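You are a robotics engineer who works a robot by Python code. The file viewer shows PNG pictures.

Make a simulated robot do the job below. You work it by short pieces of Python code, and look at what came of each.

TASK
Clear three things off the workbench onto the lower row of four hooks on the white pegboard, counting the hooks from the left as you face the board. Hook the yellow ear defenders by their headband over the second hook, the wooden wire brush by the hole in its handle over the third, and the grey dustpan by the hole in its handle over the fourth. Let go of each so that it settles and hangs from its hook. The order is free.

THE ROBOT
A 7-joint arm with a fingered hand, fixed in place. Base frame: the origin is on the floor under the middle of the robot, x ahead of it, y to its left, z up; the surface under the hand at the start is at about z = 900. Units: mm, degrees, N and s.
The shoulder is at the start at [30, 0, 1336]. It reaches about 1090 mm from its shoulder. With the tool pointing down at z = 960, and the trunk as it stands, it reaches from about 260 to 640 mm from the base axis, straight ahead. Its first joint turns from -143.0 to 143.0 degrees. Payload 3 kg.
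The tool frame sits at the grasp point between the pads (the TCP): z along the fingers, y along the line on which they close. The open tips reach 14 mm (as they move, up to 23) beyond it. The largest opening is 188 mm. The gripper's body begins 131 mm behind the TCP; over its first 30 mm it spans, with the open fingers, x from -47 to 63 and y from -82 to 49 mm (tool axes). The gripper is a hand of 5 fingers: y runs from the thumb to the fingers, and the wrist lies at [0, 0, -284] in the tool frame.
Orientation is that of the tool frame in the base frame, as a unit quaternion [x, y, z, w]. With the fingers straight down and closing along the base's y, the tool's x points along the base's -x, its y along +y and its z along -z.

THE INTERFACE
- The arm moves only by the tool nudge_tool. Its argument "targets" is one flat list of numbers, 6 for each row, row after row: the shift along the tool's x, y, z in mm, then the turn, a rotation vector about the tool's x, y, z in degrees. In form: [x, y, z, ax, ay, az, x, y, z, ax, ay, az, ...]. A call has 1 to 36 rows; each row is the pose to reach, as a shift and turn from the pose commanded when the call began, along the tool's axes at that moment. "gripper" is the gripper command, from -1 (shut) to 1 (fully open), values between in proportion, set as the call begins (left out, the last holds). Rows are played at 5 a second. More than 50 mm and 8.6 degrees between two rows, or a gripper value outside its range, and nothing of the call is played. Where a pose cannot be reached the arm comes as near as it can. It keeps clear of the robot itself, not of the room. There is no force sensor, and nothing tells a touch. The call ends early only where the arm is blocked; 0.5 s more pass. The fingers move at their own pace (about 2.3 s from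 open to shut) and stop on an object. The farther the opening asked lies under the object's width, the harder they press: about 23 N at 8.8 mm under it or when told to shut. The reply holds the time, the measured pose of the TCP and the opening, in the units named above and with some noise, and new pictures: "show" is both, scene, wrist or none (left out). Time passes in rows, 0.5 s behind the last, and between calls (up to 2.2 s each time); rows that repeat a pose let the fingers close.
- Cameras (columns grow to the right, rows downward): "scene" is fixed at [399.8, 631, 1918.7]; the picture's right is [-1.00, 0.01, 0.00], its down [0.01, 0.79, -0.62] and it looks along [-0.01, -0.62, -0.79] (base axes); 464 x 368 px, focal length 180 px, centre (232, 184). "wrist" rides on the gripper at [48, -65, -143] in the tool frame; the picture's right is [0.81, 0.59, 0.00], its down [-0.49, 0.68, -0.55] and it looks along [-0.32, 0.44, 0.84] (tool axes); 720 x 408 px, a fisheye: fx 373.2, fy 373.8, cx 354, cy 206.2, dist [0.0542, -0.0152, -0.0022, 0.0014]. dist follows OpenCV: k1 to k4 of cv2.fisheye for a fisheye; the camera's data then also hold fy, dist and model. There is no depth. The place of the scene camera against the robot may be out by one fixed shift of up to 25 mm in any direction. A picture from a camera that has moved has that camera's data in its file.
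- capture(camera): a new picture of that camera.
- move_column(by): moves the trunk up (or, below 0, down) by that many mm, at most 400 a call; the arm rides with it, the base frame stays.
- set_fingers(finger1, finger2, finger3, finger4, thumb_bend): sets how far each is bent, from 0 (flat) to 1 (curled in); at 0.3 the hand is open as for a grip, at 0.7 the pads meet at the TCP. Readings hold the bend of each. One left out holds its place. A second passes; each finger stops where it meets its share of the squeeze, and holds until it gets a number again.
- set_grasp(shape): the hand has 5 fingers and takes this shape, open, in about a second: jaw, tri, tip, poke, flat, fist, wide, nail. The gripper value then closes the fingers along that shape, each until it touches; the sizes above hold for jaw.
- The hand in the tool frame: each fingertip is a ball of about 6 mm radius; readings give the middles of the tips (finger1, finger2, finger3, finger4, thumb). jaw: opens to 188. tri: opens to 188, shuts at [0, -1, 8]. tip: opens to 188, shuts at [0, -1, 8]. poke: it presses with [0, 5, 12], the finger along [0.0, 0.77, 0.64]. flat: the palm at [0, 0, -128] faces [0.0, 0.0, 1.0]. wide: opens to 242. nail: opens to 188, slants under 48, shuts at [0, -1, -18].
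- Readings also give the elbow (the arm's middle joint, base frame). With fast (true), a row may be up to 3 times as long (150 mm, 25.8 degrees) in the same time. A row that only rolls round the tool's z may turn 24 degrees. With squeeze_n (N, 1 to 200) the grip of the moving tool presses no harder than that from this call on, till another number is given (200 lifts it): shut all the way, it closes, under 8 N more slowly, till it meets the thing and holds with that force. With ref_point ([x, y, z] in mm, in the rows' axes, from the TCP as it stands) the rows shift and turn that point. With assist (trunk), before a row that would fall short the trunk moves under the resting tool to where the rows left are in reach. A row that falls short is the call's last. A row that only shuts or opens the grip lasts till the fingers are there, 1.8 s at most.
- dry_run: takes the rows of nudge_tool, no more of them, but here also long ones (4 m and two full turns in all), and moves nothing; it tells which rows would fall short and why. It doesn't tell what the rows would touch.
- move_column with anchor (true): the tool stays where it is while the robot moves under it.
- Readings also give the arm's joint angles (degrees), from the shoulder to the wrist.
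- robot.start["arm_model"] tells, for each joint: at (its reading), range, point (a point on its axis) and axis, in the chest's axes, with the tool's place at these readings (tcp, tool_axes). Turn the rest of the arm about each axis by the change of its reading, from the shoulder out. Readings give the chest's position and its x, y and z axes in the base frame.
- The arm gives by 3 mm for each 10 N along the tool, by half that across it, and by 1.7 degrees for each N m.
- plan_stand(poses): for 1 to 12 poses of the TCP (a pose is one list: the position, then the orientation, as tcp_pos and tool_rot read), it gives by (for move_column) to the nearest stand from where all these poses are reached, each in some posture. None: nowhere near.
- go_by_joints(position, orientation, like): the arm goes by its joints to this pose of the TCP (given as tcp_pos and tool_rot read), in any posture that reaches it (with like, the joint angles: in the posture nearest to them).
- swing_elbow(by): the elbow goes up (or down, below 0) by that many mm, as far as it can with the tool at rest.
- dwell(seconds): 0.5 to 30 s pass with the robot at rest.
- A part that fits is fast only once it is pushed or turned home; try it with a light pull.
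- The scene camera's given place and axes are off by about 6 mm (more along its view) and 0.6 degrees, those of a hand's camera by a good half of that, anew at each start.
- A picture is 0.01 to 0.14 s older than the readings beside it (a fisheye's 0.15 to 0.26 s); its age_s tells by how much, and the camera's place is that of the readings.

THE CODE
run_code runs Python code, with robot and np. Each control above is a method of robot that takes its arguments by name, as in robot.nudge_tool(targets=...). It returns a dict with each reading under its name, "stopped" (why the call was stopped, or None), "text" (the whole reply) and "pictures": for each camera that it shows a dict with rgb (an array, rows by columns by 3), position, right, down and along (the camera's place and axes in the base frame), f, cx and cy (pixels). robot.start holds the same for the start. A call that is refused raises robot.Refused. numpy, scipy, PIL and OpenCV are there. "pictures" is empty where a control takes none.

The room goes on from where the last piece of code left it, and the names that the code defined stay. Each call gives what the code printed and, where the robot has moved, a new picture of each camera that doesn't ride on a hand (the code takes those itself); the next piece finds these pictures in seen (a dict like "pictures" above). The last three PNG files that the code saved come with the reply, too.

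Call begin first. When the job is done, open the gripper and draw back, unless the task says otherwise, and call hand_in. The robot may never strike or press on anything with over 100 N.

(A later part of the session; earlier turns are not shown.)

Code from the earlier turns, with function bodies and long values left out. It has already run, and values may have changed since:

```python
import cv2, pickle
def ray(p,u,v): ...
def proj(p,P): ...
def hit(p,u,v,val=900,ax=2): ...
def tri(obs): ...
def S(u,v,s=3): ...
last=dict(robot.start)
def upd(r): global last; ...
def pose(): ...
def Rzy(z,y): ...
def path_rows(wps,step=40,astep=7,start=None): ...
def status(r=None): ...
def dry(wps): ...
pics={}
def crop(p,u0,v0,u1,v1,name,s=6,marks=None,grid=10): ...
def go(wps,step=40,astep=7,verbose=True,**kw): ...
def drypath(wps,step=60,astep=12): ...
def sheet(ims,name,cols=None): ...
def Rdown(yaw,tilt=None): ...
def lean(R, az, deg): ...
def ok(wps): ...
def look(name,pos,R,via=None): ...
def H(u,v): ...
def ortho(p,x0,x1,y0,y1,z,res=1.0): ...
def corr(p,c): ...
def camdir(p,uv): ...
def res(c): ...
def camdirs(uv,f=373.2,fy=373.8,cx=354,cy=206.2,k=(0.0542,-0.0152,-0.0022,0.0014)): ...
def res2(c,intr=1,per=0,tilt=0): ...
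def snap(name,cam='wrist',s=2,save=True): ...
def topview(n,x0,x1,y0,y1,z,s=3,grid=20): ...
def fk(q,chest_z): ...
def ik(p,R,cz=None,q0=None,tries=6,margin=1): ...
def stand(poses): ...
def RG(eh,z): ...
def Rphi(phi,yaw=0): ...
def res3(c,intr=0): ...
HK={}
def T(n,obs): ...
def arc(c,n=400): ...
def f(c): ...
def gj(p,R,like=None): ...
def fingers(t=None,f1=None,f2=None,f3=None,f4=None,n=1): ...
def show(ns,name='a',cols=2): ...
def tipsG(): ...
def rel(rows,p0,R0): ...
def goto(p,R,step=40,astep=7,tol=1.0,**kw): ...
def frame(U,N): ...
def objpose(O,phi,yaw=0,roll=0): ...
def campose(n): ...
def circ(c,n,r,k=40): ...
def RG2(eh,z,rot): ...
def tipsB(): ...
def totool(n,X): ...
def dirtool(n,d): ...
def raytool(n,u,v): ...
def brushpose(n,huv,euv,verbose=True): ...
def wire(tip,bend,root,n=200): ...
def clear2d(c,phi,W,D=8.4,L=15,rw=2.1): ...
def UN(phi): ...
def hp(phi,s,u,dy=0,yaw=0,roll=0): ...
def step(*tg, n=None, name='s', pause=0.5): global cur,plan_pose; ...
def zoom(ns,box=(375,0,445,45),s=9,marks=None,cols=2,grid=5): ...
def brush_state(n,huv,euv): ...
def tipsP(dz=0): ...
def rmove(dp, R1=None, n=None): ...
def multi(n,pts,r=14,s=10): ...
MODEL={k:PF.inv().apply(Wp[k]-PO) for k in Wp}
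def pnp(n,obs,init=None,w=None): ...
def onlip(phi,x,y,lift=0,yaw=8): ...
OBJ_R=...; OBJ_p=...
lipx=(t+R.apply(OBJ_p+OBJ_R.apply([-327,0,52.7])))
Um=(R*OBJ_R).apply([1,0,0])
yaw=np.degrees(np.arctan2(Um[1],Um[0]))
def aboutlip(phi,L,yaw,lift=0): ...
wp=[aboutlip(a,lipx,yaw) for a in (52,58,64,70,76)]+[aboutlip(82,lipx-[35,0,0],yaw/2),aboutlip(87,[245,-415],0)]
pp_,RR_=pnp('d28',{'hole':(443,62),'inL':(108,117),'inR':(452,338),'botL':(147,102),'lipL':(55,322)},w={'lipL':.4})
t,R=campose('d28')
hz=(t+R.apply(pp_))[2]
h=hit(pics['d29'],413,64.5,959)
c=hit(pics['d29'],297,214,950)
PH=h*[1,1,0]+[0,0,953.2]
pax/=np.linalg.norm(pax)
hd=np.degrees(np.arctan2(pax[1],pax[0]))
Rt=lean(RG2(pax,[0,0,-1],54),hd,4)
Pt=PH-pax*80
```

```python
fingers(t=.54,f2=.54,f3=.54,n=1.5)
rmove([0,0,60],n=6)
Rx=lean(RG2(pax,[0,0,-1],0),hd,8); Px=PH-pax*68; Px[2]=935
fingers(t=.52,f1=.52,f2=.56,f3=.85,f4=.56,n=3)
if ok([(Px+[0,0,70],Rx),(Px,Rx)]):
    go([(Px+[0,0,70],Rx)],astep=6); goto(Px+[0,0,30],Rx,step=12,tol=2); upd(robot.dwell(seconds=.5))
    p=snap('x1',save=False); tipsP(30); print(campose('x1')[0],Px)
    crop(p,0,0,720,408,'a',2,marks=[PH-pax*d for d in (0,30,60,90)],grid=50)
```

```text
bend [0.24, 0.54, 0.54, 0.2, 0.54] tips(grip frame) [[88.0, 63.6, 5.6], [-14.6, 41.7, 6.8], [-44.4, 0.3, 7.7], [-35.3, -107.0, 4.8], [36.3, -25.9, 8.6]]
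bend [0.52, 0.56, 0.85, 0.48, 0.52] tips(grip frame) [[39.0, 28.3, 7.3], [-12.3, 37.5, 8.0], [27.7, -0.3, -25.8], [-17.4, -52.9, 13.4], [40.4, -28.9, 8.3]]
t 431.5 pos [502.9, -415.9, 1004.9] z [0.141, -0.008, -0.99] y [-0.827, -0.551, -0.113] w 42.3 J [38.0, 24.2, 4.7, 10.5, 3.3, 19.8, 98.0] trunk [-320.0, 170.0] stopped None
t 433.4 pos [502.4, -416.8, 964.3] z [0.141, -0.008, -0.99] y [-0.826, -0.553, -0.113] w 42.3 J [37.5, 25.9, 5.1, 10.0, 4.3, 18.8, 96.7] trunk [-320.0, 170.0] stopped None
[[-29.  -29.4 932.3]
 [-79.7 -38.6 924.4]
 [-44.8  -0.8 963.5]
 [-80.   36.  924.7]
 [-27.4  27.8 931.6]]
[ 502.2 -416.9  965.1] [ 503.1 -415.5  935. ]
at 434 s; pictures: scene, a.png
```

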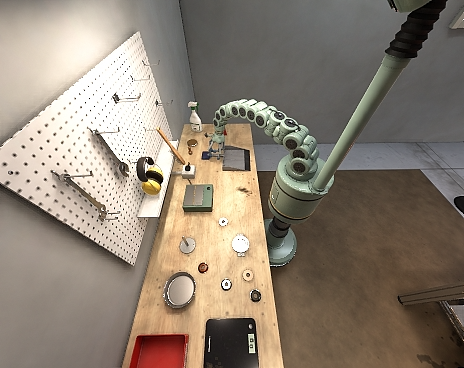

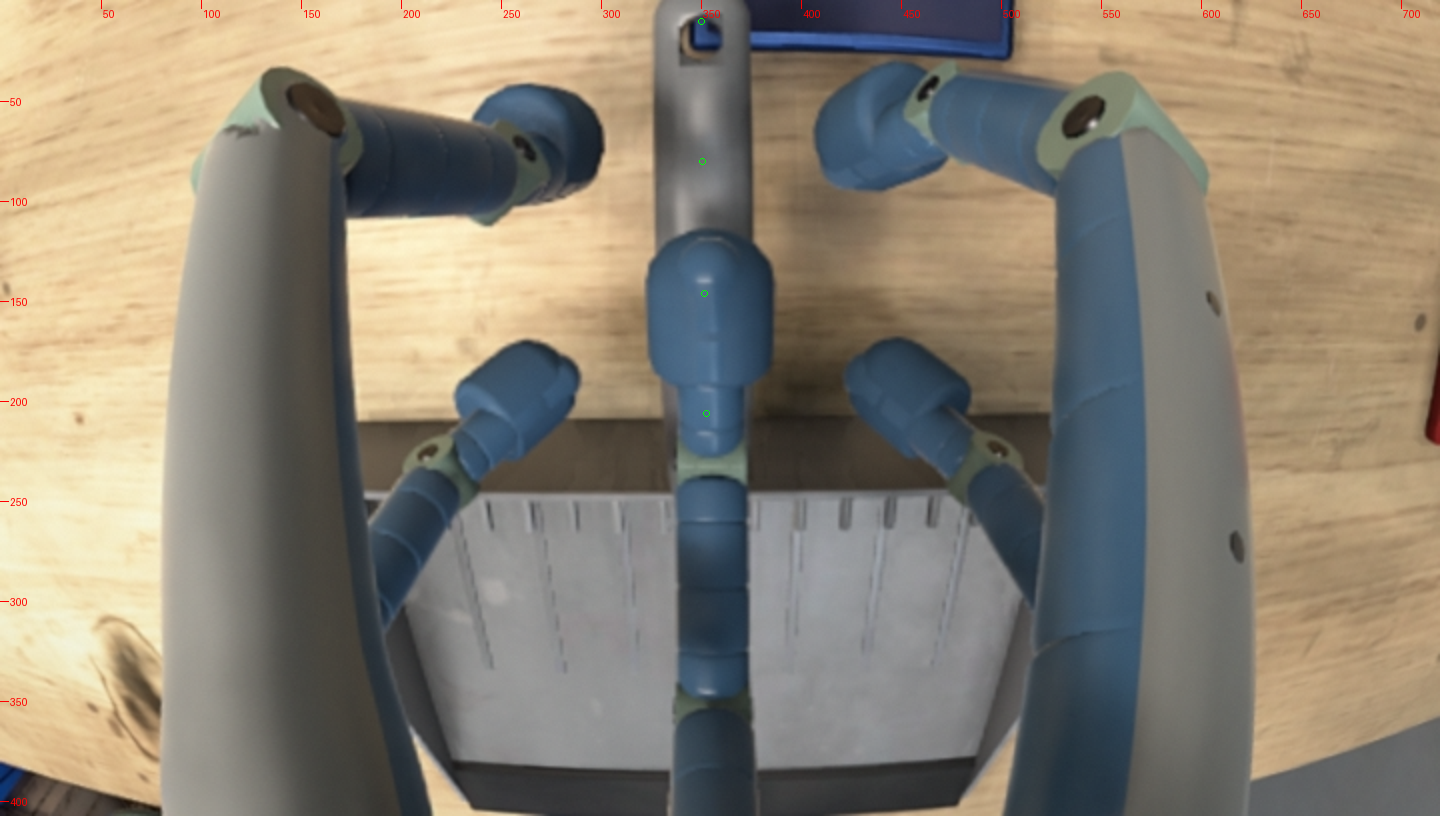

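```python
PH=hit(pics['x1'],349.6,19,959)*[1,1,0]+[0,0,953.2]; print(PH)
rmove([0,1.3,-24],n=6); upd(robot.dwell(seconds=.5)); snap('x2',save=False); t,R=campose('x2'); print(t)
rmove([0,0,936-t[2]],n=3); upd(robot.dwell(seconds=.5)); snap('x3',save=False); print(campose('x3')[0]); tipsP()
fingers(t=.73,f1=.73,f2=.73,f4=.73,n=2.5); snap('x4',save=False); tipsP()
show(['x3','x4'])
```

```text
[ 567.  -418.1  953.2]
[ 501.2 -414.3  939.9]
[ 501.9 -414.8  936.5]
[[-24.7 -28.4 935.9]
 [-75.4 -37.5 928. ]
 [-40.5   0.3 967. ]
 [-75.6  37.  928. ]
 [-23.1  28.8 935. ]]
bend [0.62, 0.67, 0.86, 0.7, 0.68] tips(grip frame) [[18.9, 13.9, 9.1], [-3.8, 11.4, 7.6], [28.9, -0.1, -28.1], [-2.7, -7.8, 6.3], [13.3, -9.4, 9.7]]
[[-45.6 -13.3 928.9]
 [-68.2 -10.8 927.1]
 [-41.1   0.5 967.2]
 [-67.3   8.4 928.6]
 [-50.9  10.  927.6]]
at 440 s; pictures: scene, a.png
```

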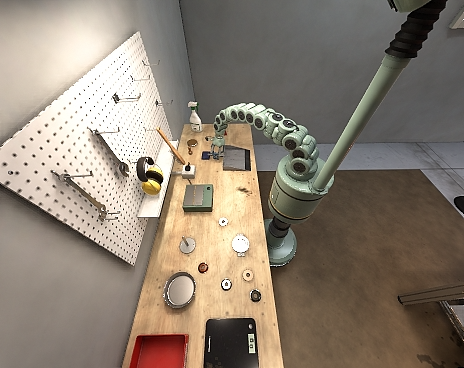

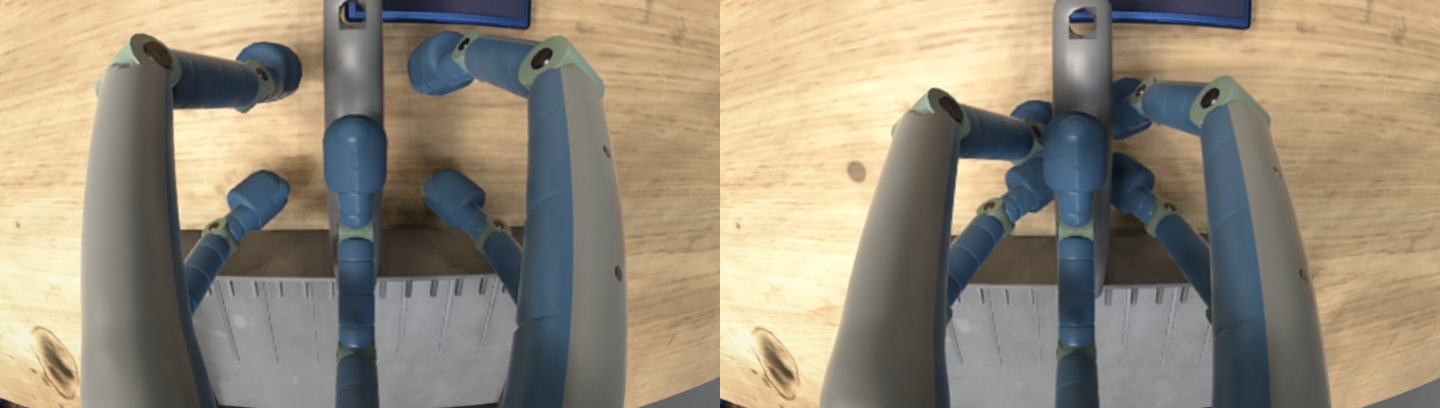

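```python
rmove([0,0,35],n=8); upd(robot.dwell(seconds=.5)); snap('x5',save=False); print(tipsG())
upd(robot.dwell(seconds=3)); snap('x6',save=False); print(tipsG())
show(['x3','x4','x5','x6'])
```

```text
[[18.9, 13.9, 9.1], [-4.5, 12.8, 7.7], [27.9, -0.2, -29.1], [-2.3, -8.3, 7.3], [11.8, -8.8, 10.2]]
[[18.9, 13.9, 9.1], [-4.5, 12.8, 7.7], [27.9, -0.2, -29.1], [-2.3, -8.3, 7.3], [11.8, -8.8, 10.2]]
at 446 s; pictures: scene, a.png
```

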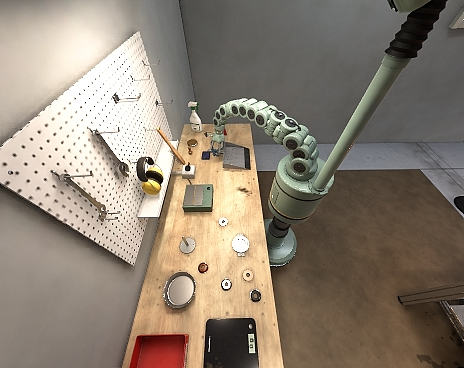

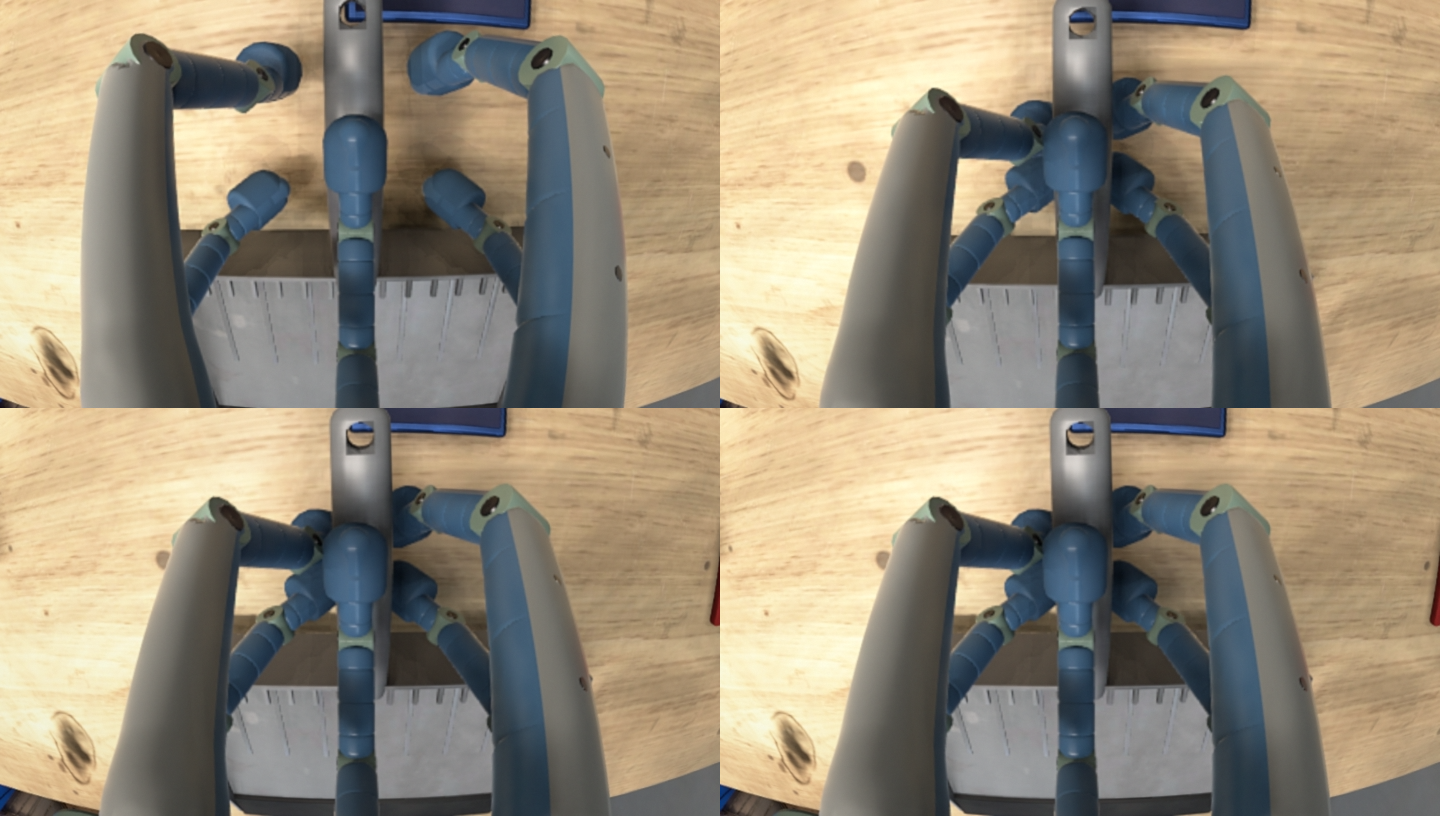

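```python
ims=[]
for n in ('x3','x4','x6'):
    ims+= [crop(n,330,0,390,50,None,8,grid=5),crop(n,225,260,305,310,None,6,grid=10),crop(n,410,260,490,310,None,6,grid=10)]
sheet(ims,'a',3); crop('x6',200,350,540,408,'b',4,grid=10)
```

```text
at 446 s; pictures: a.png, b.png
```

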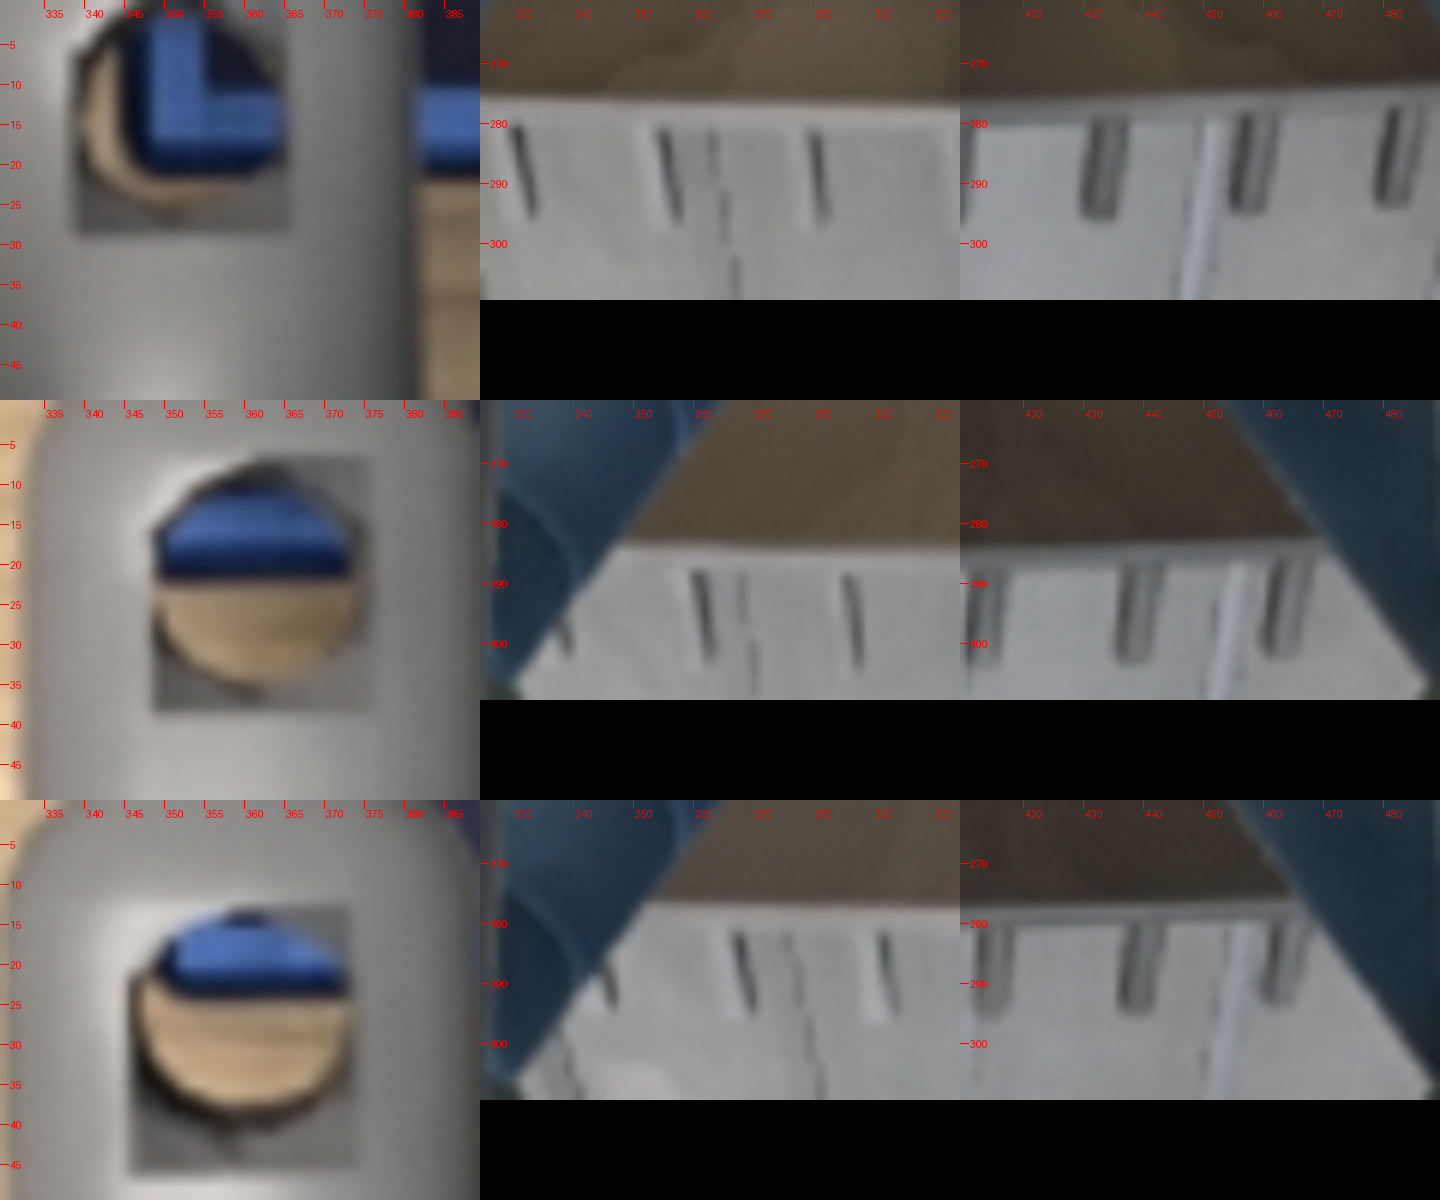

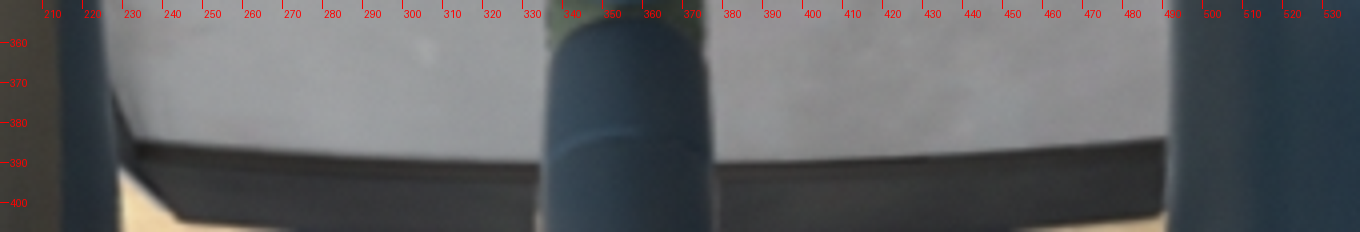

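```python
p3=pics['x3']
Wq={'sqL':hit(p3,338.6,29.1,960.6),'sqR':hit(p3,366,28.8,960.6),'tL':hit(p3,255.7,297,944.5),'tR':hit(p3,432.7,296.3,944.5)}
lv=hit(p3,228,275.8,946)-hit(p3,488,273.3,946); pax3=np.cross(lv,[0,0,1]); pax3/=np.linalg.norm(pax3); print(np.degrees(np.arctan2(pax3[1],pax3[0])),np.linalg.norm(Wq['sqL']-Wq['sqR']))
PF=frame(pax3,np.array([0,0,-1.])); PO=(Wq['sqL']+Wq['sqR'])/2*[1,1,0]+[0,0,953.2]+pax3*5.6
for k in Wq: MODEL[k]=PF.inv().apply(Wq[k]-PO); print(k,MODEL[k])
GP=totool('x3',PO); GR=campose('x3')[1].inv()*PF; OBJ_p,OBJ_R=GP,GR; print(GP)
a_=pnp('x6',{'sqL':(345.5,46.4),'sqR':(374.4,45.7),'tL':(268,295.8),'tR':(438.8,295),'band':(232.5,384),'lipL':(244.5,404.5)})
```

```text
-2.4254988230374637 9.021261347466465
sqL [-5.6 -4.5 -7.4]
sqR [-5.6  4.5 -7.4]
tL [-127.   -50.5    8.7]
tR [-127.    38.2    8.7]
[ 39.  -54.4  -7.2]
x6 hole(tool) [ 38.8 -50.  -16.1] rot vs grasp [-1.1  6.1 -0.7] hole(world) [ 561.4 -419.3  995.9] phi 84.0 lip z [906.7 911.6] res [ 0.1 -0.1  0.1  0.1 -0.6 -0.1  0.1 -0.1  1.   0.4 -0.7 -0.2]
at 446 s; pictures: none, as the robot has not moved
```

```python
OBJ_p,OBJ_R=a_
KUV={'sqL':(345.5,46.4),'sqR':(374.4,45.7),'tL':(268,295.8),'tR':(438.8,295),'band':(232.5,384),'lipL':(244.5,404.5)}
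def track(n,ref='x6',uv=KUV,hw=7,sr=14):
    def g(k):
        a=cv2.cvtColor(pics[k]['rgb'],cv2.COLOR_RGB2GRAY).astype(np.float32); return cv2.copyMakeBorder(a,30,30,30,30,cv2.BORDER_REPLICATE)
    A,B=g(ref),g(n); out={}
    for k,(u,v) in uv.items():
        x,y=int(round(u))+30,int(round(v))+30
        c=cv2.matchTemplate(B[y-hw-sr:y+hw+sr+1,x-hw-sr:x+hw+sr+1],A[y-hw:y+hw+1,x-hw:x+hw+1],cv2.TM_CCOEFF_NORMED)
        _,mx,_,(cx,cy)=cv2.minMaxLoc(c)
        if cx in(0,2*sr) or cy in (0,2*sr) or mx<.7: continue
        dx=(c[cy,cx-1]-c[cy,cx+1])/(2*(c[cy,cx-1]-2*mx+c[cy,cx+1])); dy=(c[cy-1,cx]-c[cy+1,cx])/(2*(c[cy-1,cx]-2*mx+c[cy+1,cx]))
        out[k]=(round(float(u+cx+dx-sr),1),round(float(v+cy+dy-sr),1))
    return out
rmove([0,0,30],n=7); upd(robot.dwell(seconds=.5)); snap('x7',save=False); o=track('x7',sr=10); print(o,tipsG())
upd(robot.dwell(seconds=4)); snap('x8',save=False); o=track('x8',sr=10); print(o)
show(['x6','x8'])
```

```text
{'sqL': (345.4, 46.6), 'sqR': (374.4, 46.0), 'tL': (268.1, 295.0), 'tR': (438.9, 294.6), 'band': (232.6, 383.2), 'lipL': (249.3, 405.6)} [[18.9, 13.9, 9.1], [-4.5, 12.8, 7.7], [27.9, -0.2, -29.1], [-2.3, -8.3, 7.3], [11.8, -8.8, 10.2]]
{'sqL': (345.3, 46.7), 'sqR': (374.4, 46.1), 'tL': (268.1, 294.8), 'tR': (438.9, 294.6), 'band': (232.8, 382.8), 'lipL': (249.6, 405.2)}
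at 452 s; pictures: scene, a.png
```

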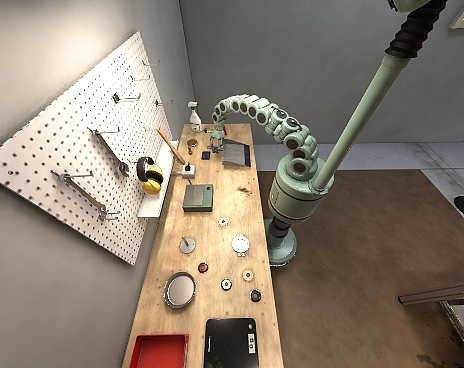

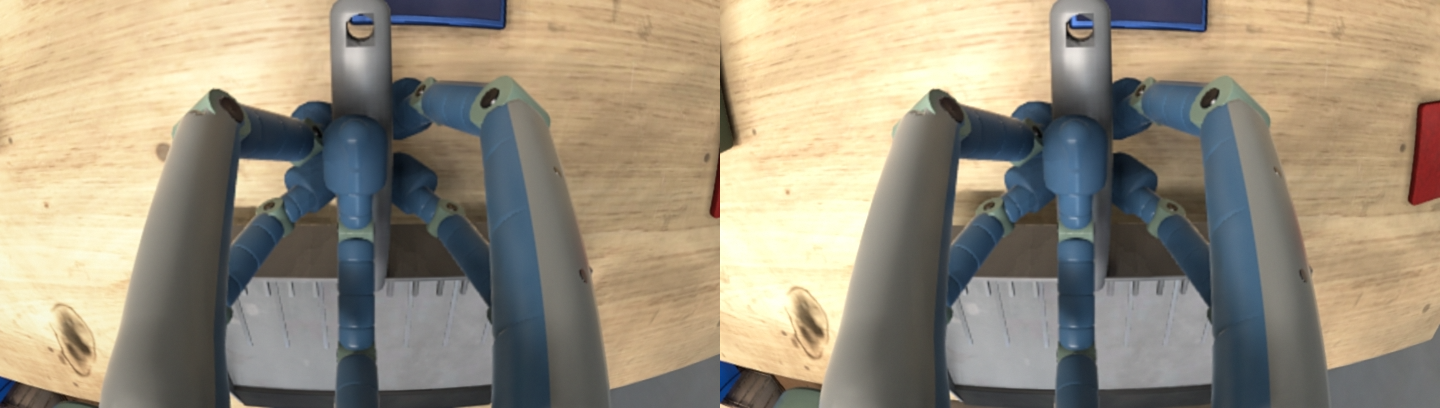

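```python
KUV.pop('lipL',None)
OBJ_p,OBJ_R=pnp('x8',track('x8',sr=10))
BEND=HK['4Rbend'].copy()
print([(a,yw,stand([hp(a,-40,6,0,yw)])) for a in (58,55,52) for yw in (0,-6)])
wp=[onlip(70,545,-410,30,-2),onlip(55,545,-405,30,0)]
if ok(wp):
    go(wp,step=12,astep=3); upd(robot.dwell(seconds=1)); snap('x9'); o=track('x9',sr=10); print(o,tipsG()); pnp('x9',o)
```

```text
x8 hole(tool) [ 38.8 -50.  -16.2] rot vs grasp [-1.2  6.4 -0.7] hole(world) [ 563.2 -419.6 1027.2] phi 83.7 lip z [936.8 941.4] res [ 0.3 -0.1  0.1  0.1 -0.7  0.1 -0.3 -0.1  0.7  0.1]
[(58, 0, 'by: 100.0'), (58, -6, 'by: 100.0'), (55, 0, 'by: 100.0'), (55, -6, 'by: 100.0'), (52, 0, 'by: 100.0'), (52, -6, 'by: 100.0')]
t 454.6 pos [502.1, -401.5, 1109.2] z [0.596, 0.026, -0.803] y [-0.646, -0.578, -0.498] w 8.3 J [32.7, 16.0, 23.9, 19.1, 10.0, 11.9, 61.9] trunk [-320.0, 170.0] stopped None
{'sqL': (343.8, 49.4), 'sqR': (368.3, 48.6), 'tL': (270.2, 294.5)} [[18.9, 13.9, 9.1], [-4.3, 14.2, 8.2], [27.9, -0.2, -29.1], [-2.3, -8.3, 7.3], [11.8, -8.8, 10.2]]
x9 hole(tool) [ 34.6 -46.7   5.5] rot vs grasp [ 0.7 -0.2 -1.4] hole(world) [ 552.2 -403.6 1140.7] phi 61.7 lip z [942.7 936.4] res [-0.  0.  0. -0.  0.  0.]
at 456 s; pictures: scene, x9.png
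```

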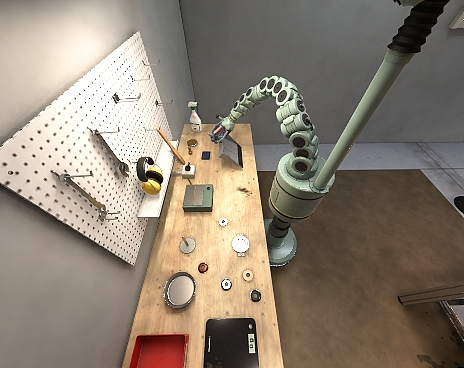

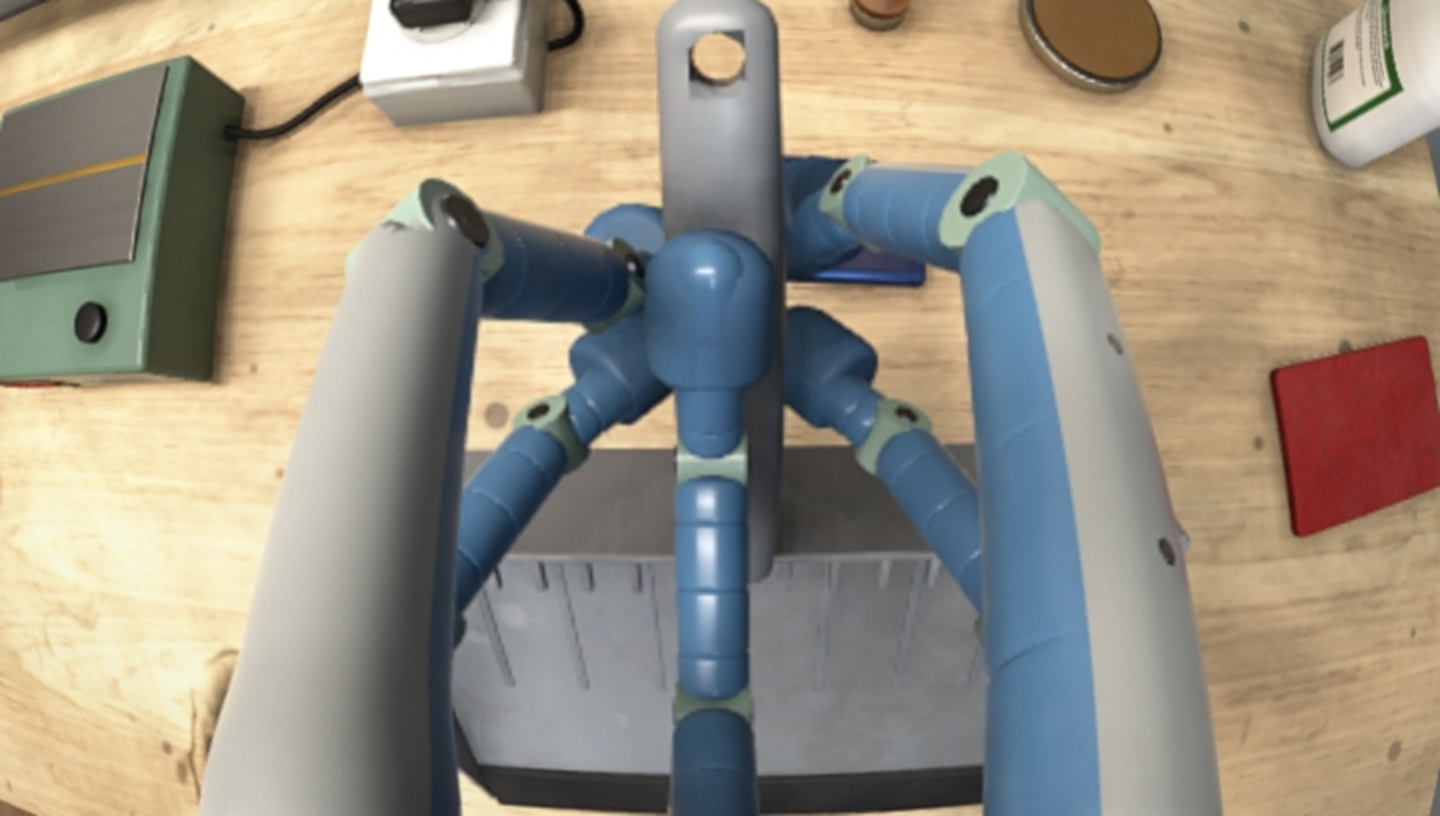

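```python
go([objpose([590,-400,1300],55)],step=20,astep=4)
r=upd(robot.move_column(by=130,anchor=True)); status(r)
PATH=[(57,-40,4),(57,-24,3.2),(57,-12,2.1),(52,-6,1.9),(45,-3,2.1),(35,0,2.2,0,0,-4),(25,3,2,0,0,-7),(18,8,1.5,0,0,-7),(11,20,1.4,0,0,-7),(11,20,1.4,0,0,-4.5),(11,-50,1.4,0,0,-4.5)]
good=ok([hp(57,-60,-30)]+[hp(*a) for a in PATH]); print(good)
if good:
    go([hp(57,-60,-30)],step=15,astep=4); upd(robot.dwell(seconds=1)); snap('x10'); print(tipsG())
    n='x10'; sheet([crop(n,330,0,390,55,None,8,grid=5),crop(n,235,265,315,315,None,6,grid=10),crop(n,400,265,480,315,None,6,grid=10),crop(n,215,360,295,408,None,6,grid=10)],'a',2)
```

```text
t 457.7 pos [549.6, -395.2, 1250.5] z [0.599, 0.02, -0.8] y [-0.649, -0.574, -0.5] w 8.3 J [34.5, 13.5, 14.6, 16.1, 12.2, 17.3, 80.4] trunk [-328.0, 162.0] stopped None
t 460.1 pos [549.0, -395.0, 1249.9] z [0.603, 0.017, -0.798] y [-0.647, -0.574, -0.502] w 8.3 J [34.4, 13.5, 14.7, 16.2, 12.3, 17.2, 80.2] trunk [-328.0, 162.0] stopped None
would fall short: row 4, 5, 6, 7 (row 4: the arm can't take that pose from this posture; short by 40.0 mm and 0.0 degrees; another posture of the arm reaches the last pose; with assist the robot looks for a place from which the rows are in reach)
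fingertips at the last pose, as now bent (base frame): [[711.0, -414.0, 1346.0], [707.0, -416.0, 1323.0], [675.0, -400.0, 1361.0], [705.0, -393.0, 1324.0], [711.0, -391.0, 1338.0]]
False
at 460 s; pictures: scene
```

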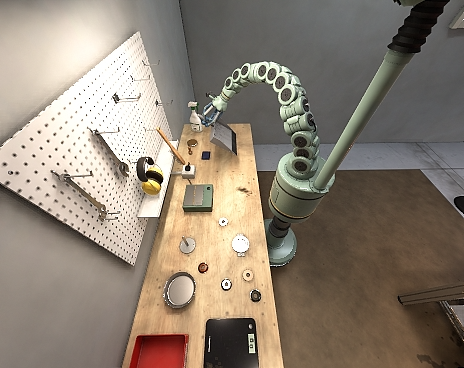

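```python
print(r['text'])
r=upd(robot.move_column(by=70)); status(r)
r=upd(robot.move_column(by=70,anchor=True)); status(r)
good=ok([hp(57,-60,-30)]+[hp(*a) for a in PATH]); print(good)
```

```text
time: 460.1
tcp_pos: [549.0, -395.0, 1249.9]
tool_rot: [0.842, -0.435, 0.278, -0.154]
width: 8.3
shape: fingers
bend: [0.63, 0.66, 0.86, 0.69, 0.68]
fingertips: [[22.3, -7.1, 9.1], [9.0, 11.8, 8.2], [16.2, -22.7, -29.1], [-8.1, -3.0, 7.3], [-0.2, -14.7, 10.2]]
joint angles: [34.4, 13.5, 14.7, 16.2, 12.3, 17.2, 80.2]
elbow: [219.1, -271.8, 1586.0]
out of reach, approached as far as the arm can: row 1
trunk travel left (down, up): [-328.0, 162.0]
chest position: [0.6, 0.2, 1303.8]
chest axes: [[1.0, 0.0, -0.0001], [0.0, 1.0, 0.0001], [0.0001, -0.0001, 1.0]]
t 462.4 pos [548.5, -395.6, 1318.0] z [0.605, 0.018, -0.796] y [-0.646, -0.574, -0.504] w 8.0 J [42.4, 13.5, 8.4, 16.6, 23.0, 17.7, 77.8] trunk [-385.0, 105.0] stopped None
t 464.3 pos [549.0, -395.1, 1317.7] z [0.602, 0.017, -0.798] y [-0.649, -0.572, -0.502] w 8.0 J [39.1, 14.9, 11.9, 18.1, 22.4, 14.4, 71.3] trunk [-455.0, 35.0] stopped None
True
at 464 s; pictures: scene
```

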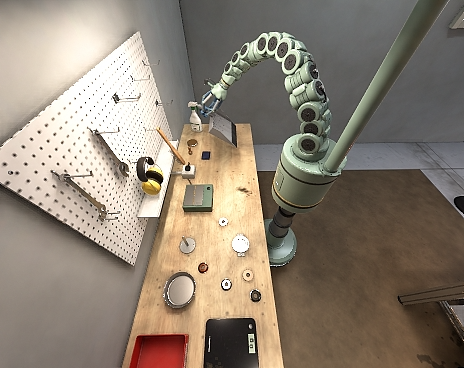

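```python
go([hp(57,-60,-30)],step=15,astep=4); upd(robot.dwell(seconds=1)); snap('x10'); print(tipsG())
n='x10'; sheet([crop(n,330,0,390,55,None,8,grid=5),crop(n,235,265,315,315,None,6,grid=10),crop(n,400,265,480,315,None,6,grid=10),crop(n,215,360,295,408,None,6,grid=10)],'a',2)
```

```text
t 466.3 pos [641.8, -397.1, 1368.8] z [0.574, 0.019, -0.819] y [-0.663, -0.575, -0.479] w 8.0 J [37.4, 19.5, 5.0, 8.7, 22.9, 21.3, 91.4] trunk [-455.0, 35.0] stopped None
[[18.9, 13.9, 9.1], [-4.1, 14.2, 9.0], [27.9, -0.2, -29.1], [-2.3, -8.3, 7.3], [11.8, -8.8, 10.2]]
at 467 s; pictures: scene, x10.png, a.png
```

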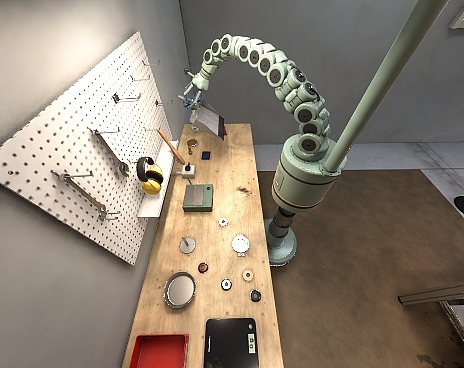

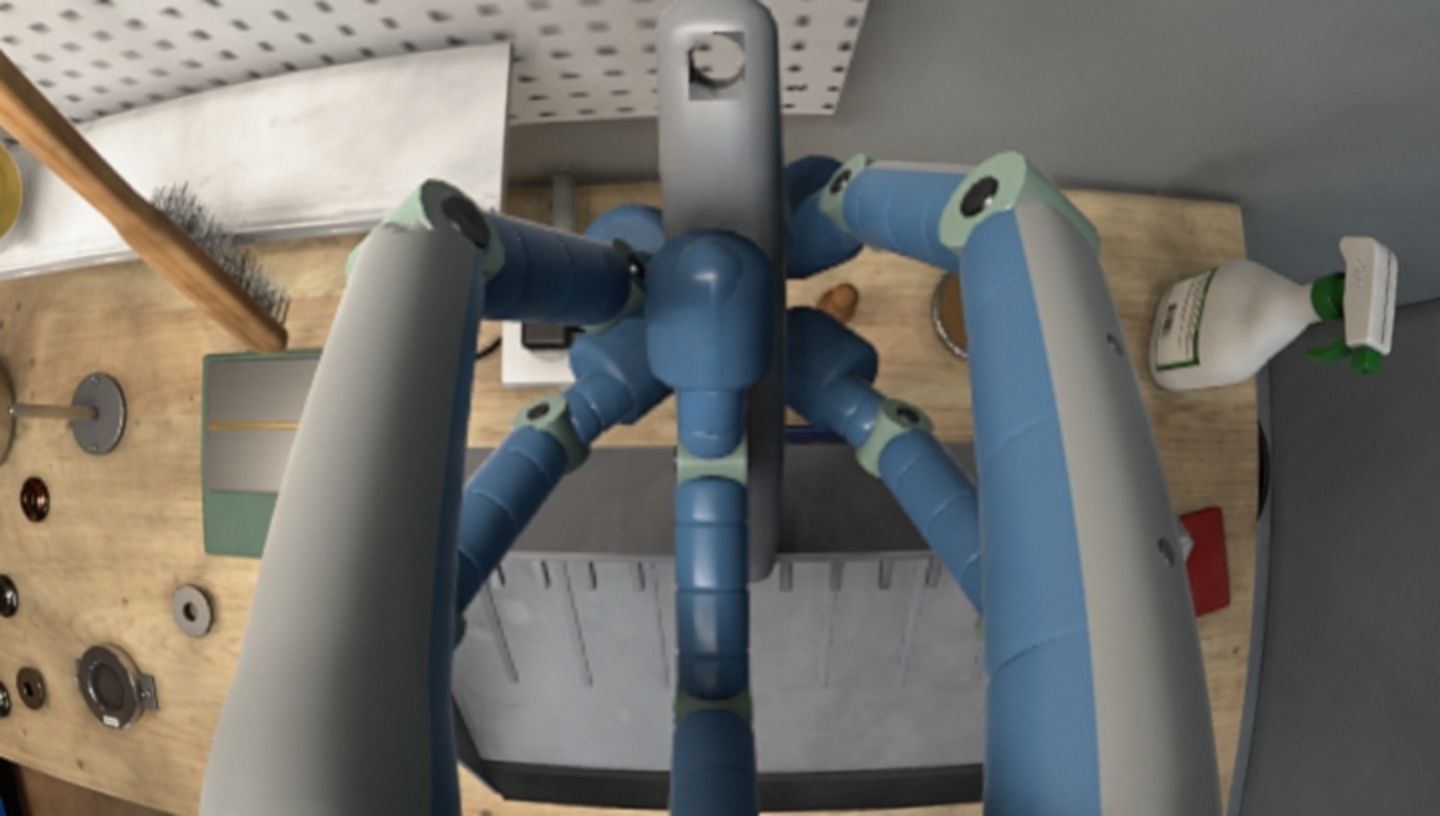

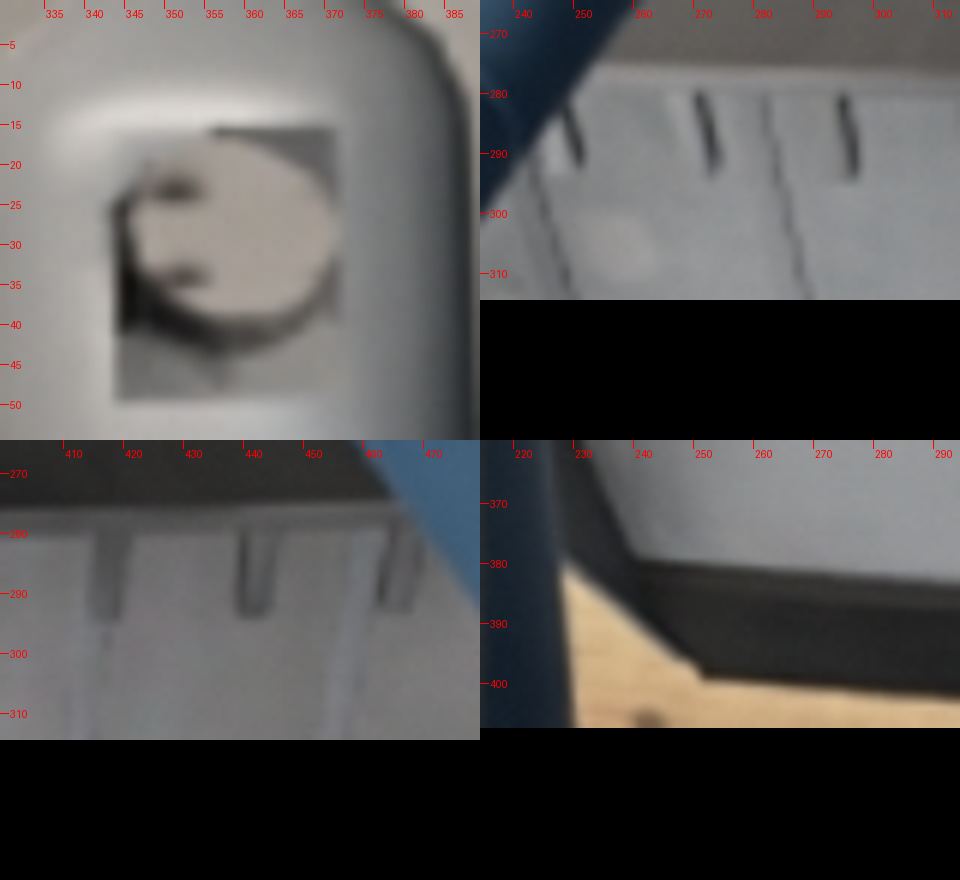

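```python
OBJ_p,OBJ_R=pnp('x10',{'sqL':(343.6,49.8),'sqR':(372.6,49.3),'tL':(272,294.5),'tR':(441.7,294.2),'band':(240.3,379.3),'lipL':(251.3,399.5)})
t,R=campose('x10'); print(proj(pics['x10'],t+R.apply(OBJ_p+OBJ_R.apply([[0,0,-6],[0,0,6]]))))
if ok([hp(*a) for a in PATH]):
    goto(*hp(57,-42,3.5),step=8); upd(robot.dwell(seconds=.5))
    cur=(57,-42,3.5,0,0,0); plan_pose=hp(*cur); step(*cur,name='x11')
    crop('x11',280,0,400,60,'a',10,marks=[HK['4Rtip'],HK['4Ltip']],grid=5)
```

```text
x10 hole(tool) [ 37.9 -49.6 -17. ] rot vs grasp [-2.4  7.1 -1.5] hole(world) [ 682.9 -399.6 1418.3] phi 56.1 lip z [1189.  1195.2] res [ 0.   0.2  0.  -0.2 -0.2 -0.1  0.  -0.   0.4  0.4 -0.2 -0.3]
[[357.5  31.3]
 [358.7  27.9]]
t 468.7 pos [679.7, -394.7, 1371.1] z [0.555, 0.037, -0.831] y [-0.676, -0.563, -0.476] w 8.0 J [35.9, 24.2, 4.1, 0.9, 22.3, 26.8, 101.7] trunk [-455.0, 35.0] stopped None
x11 cmd [ 57.  -42.    3.5   0.    0.    0. ] meas phi 57.3 s -42.0 u 4.1 dy 1.6 J [35.9, 24.2, 4.1, 1.0, 22.4, 26.7, 101.5]
at 470 s; pictures: scene, a.png
```

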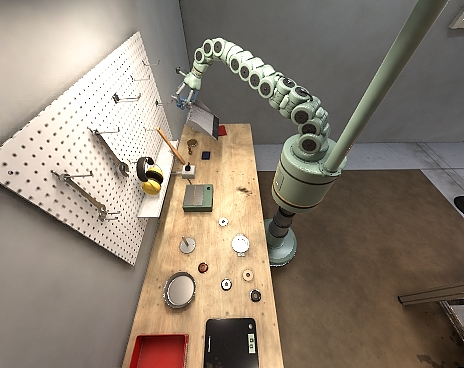

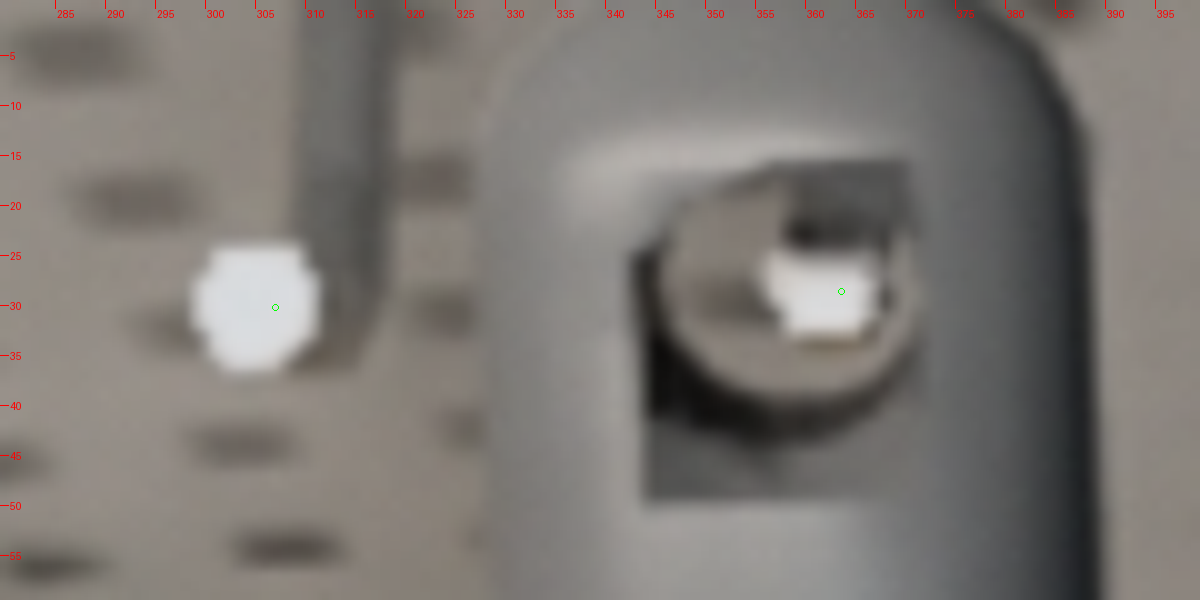

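```python
step(57,-28.5,1.5,-0.5,name='x12')
def zoomp(ns,cols=2): sheet([crop(n,290,0,400,60,None,7,marks=[HK['4Rtip'],HK['4Ltip'],HK['4Rbend']],grid=5) for n in ns],'a',cols)
zoomp(['x11','x12'])
```

```text
x12 cmd [ 57.  -28.5   1.5  -0.5   0.    0. ] meas phi 57.1 s -28.7 u 2.7 dy 0.1 J [38.8, 24.7, 2.0, 1.2, 23.6, 25.8, 101.8]
at 472 s; pictures: scene, a.png
```

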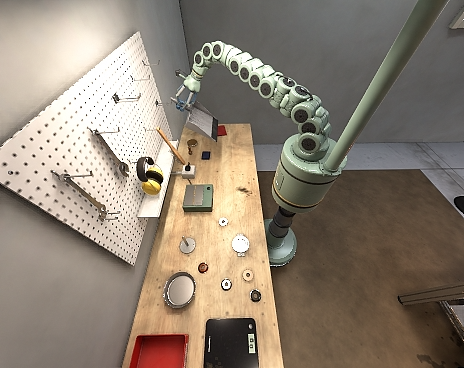

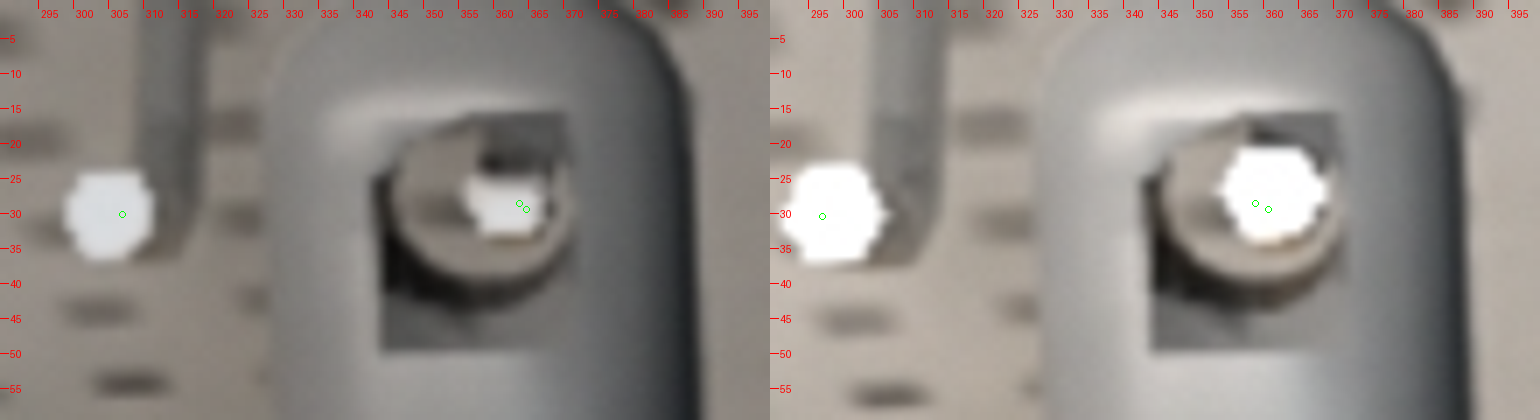

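```python
step(57,-21,1.4,-1.2,name='x13'); step(57,-14,1.0,-1.2,name='x14'); step(55,-9,1.0,-1.2,name='x15'); step(51,-5.5,1.3,-1.2,name='x16')
zoomp(['x13','x14','x15','x16']); print(tipsG())
```

```text
x13 cmd [ 57.  -21.    1.4  -1.2   0.    0. ] meas phi 57.0 s -20.8 u 2.3 dy -0.1 J [38.6, 25.3, 2.0, 0.5, 23.6, 26.1, 102.3]
x14 cmd [ 57.  -14.    1.   -1.2   0.    0. ] meas phi 57.1 s -14.0 u 2.4 dy -1.1 J [38.5, 25.9, 2.1, -0.2, 23.6, 26.3, 102.8]
x15 cmd [55.  -9.   1.  -1.2  0.   0. ] meas phi 55.2 s -9.8 u 1.4 dy 0.6 J [38.7, 24.9, 2.2, 2.1, 25.7, 24.1, 99.4]
x16 cmd [51.  -5.5  1.3 -1.2  0.   0. ] meas phi 51.3 s -6.6 u 2.5 dy -1.0 J [38.8, 23.7, 2.6, 5.2, 30.5, 20.8, 92.7]
[[18.9, 13.9, 9.1], [-4.1, 14.2, 9.0], [29.5, -0.1, -30.7], [-2.3, -8.3, 7.3], [11.5, -8.6, 9.7]]
at 478 s; pictures: scene, a.png
```

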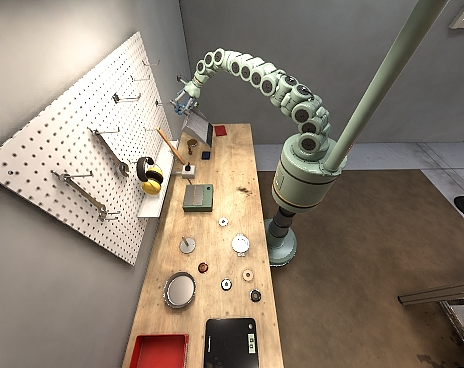

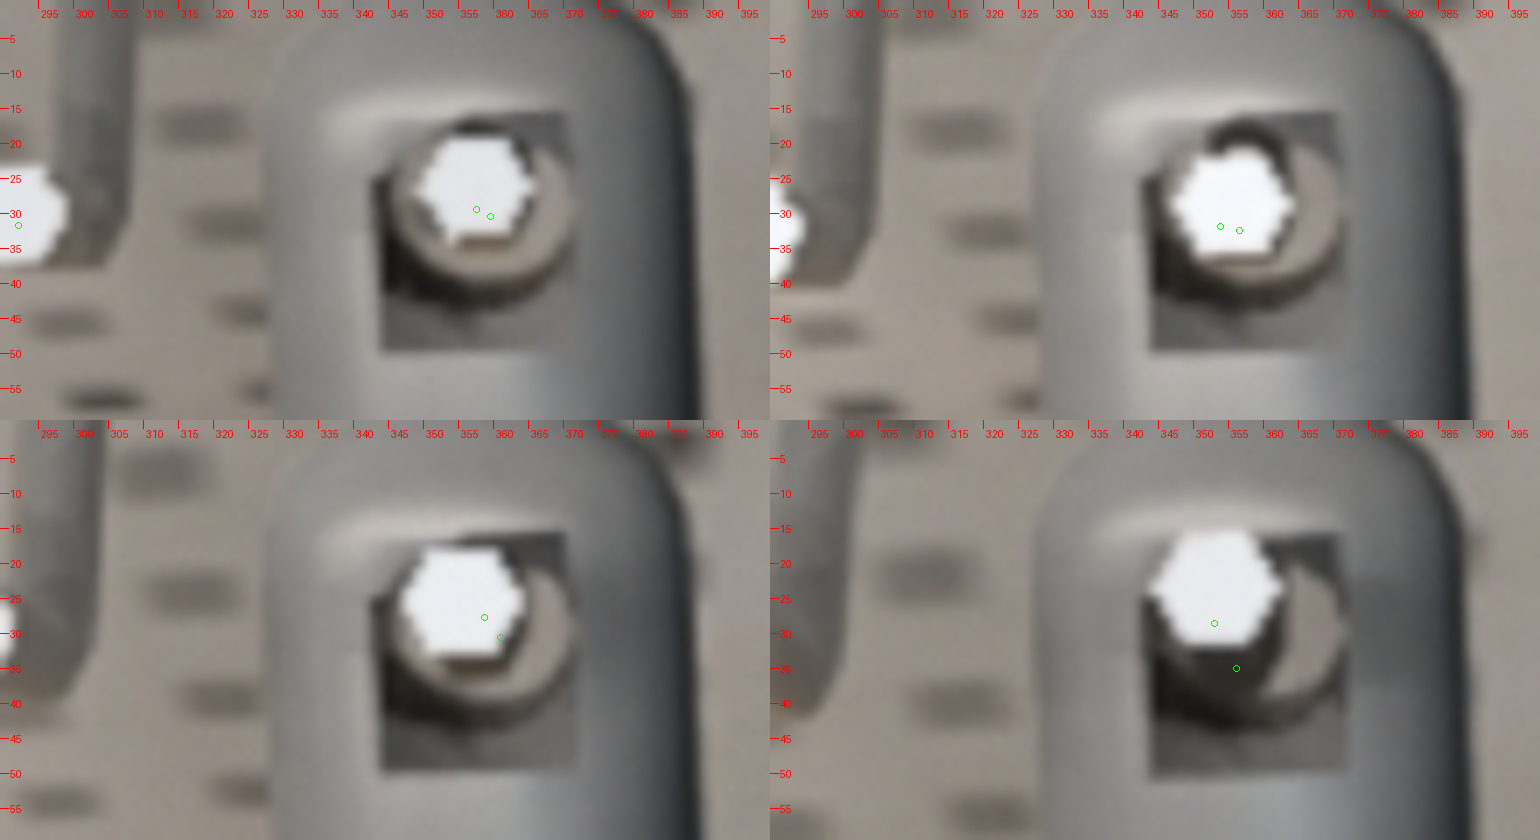

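```python
print(cur, plan_pose)
print(status())
```

```text
(51, -5.5, 1.3, -1.2, 0, 0) (array([ 702.9, -396.4, 1334.6]), Rotation.from_matrix(array([[ 0.4, -0.6,  0.6],
                            [-0.8, -0.6,  0. ],
                            [ 0.3, -0.5, -0.8]])))
t 477.7 pos [702.6, -396.6, 1334.0] z [0.639, 0.042, -0.768] y [-0.622, -0.559, -0.548] w 7.7 J [38.8, 23.7, 2.6, 5.2, 30.5, 20.8, 92.7] trunk [-455.0, 35.0] stopped None
None
at 478 s; pictures: none, as the robot has not moved
```

```python
step(48,-4.2,1.8,-0.5,0,0,name='x17')
step(45,-3,2.0,-0.3,0,0,name='x18')
zoomp(['x15','x16','x17','x18'])
show(crop('x18',0,0,720,408,None,1.5),'b') if False else None
```

```text
x17 cmd [48.  -4.2  1.8 -0.5  0.   0. ] meas phi 48.2 s -3.6 u 2.6 dy 0.5 J [38.3, 23.0, 3.3, 7.2, 34.8, 18.8, 86.9]
x18 cmd [45.  -3.   2.  -0.3  0.   0. ] meas phi 45.3 s -2.8 u 2.5 dy -0.5 J [37.5, 22.6, 4.4, 8.7, 39.6, 17.2, 80.3]
at 480 s; pictures: scene, a.png
```

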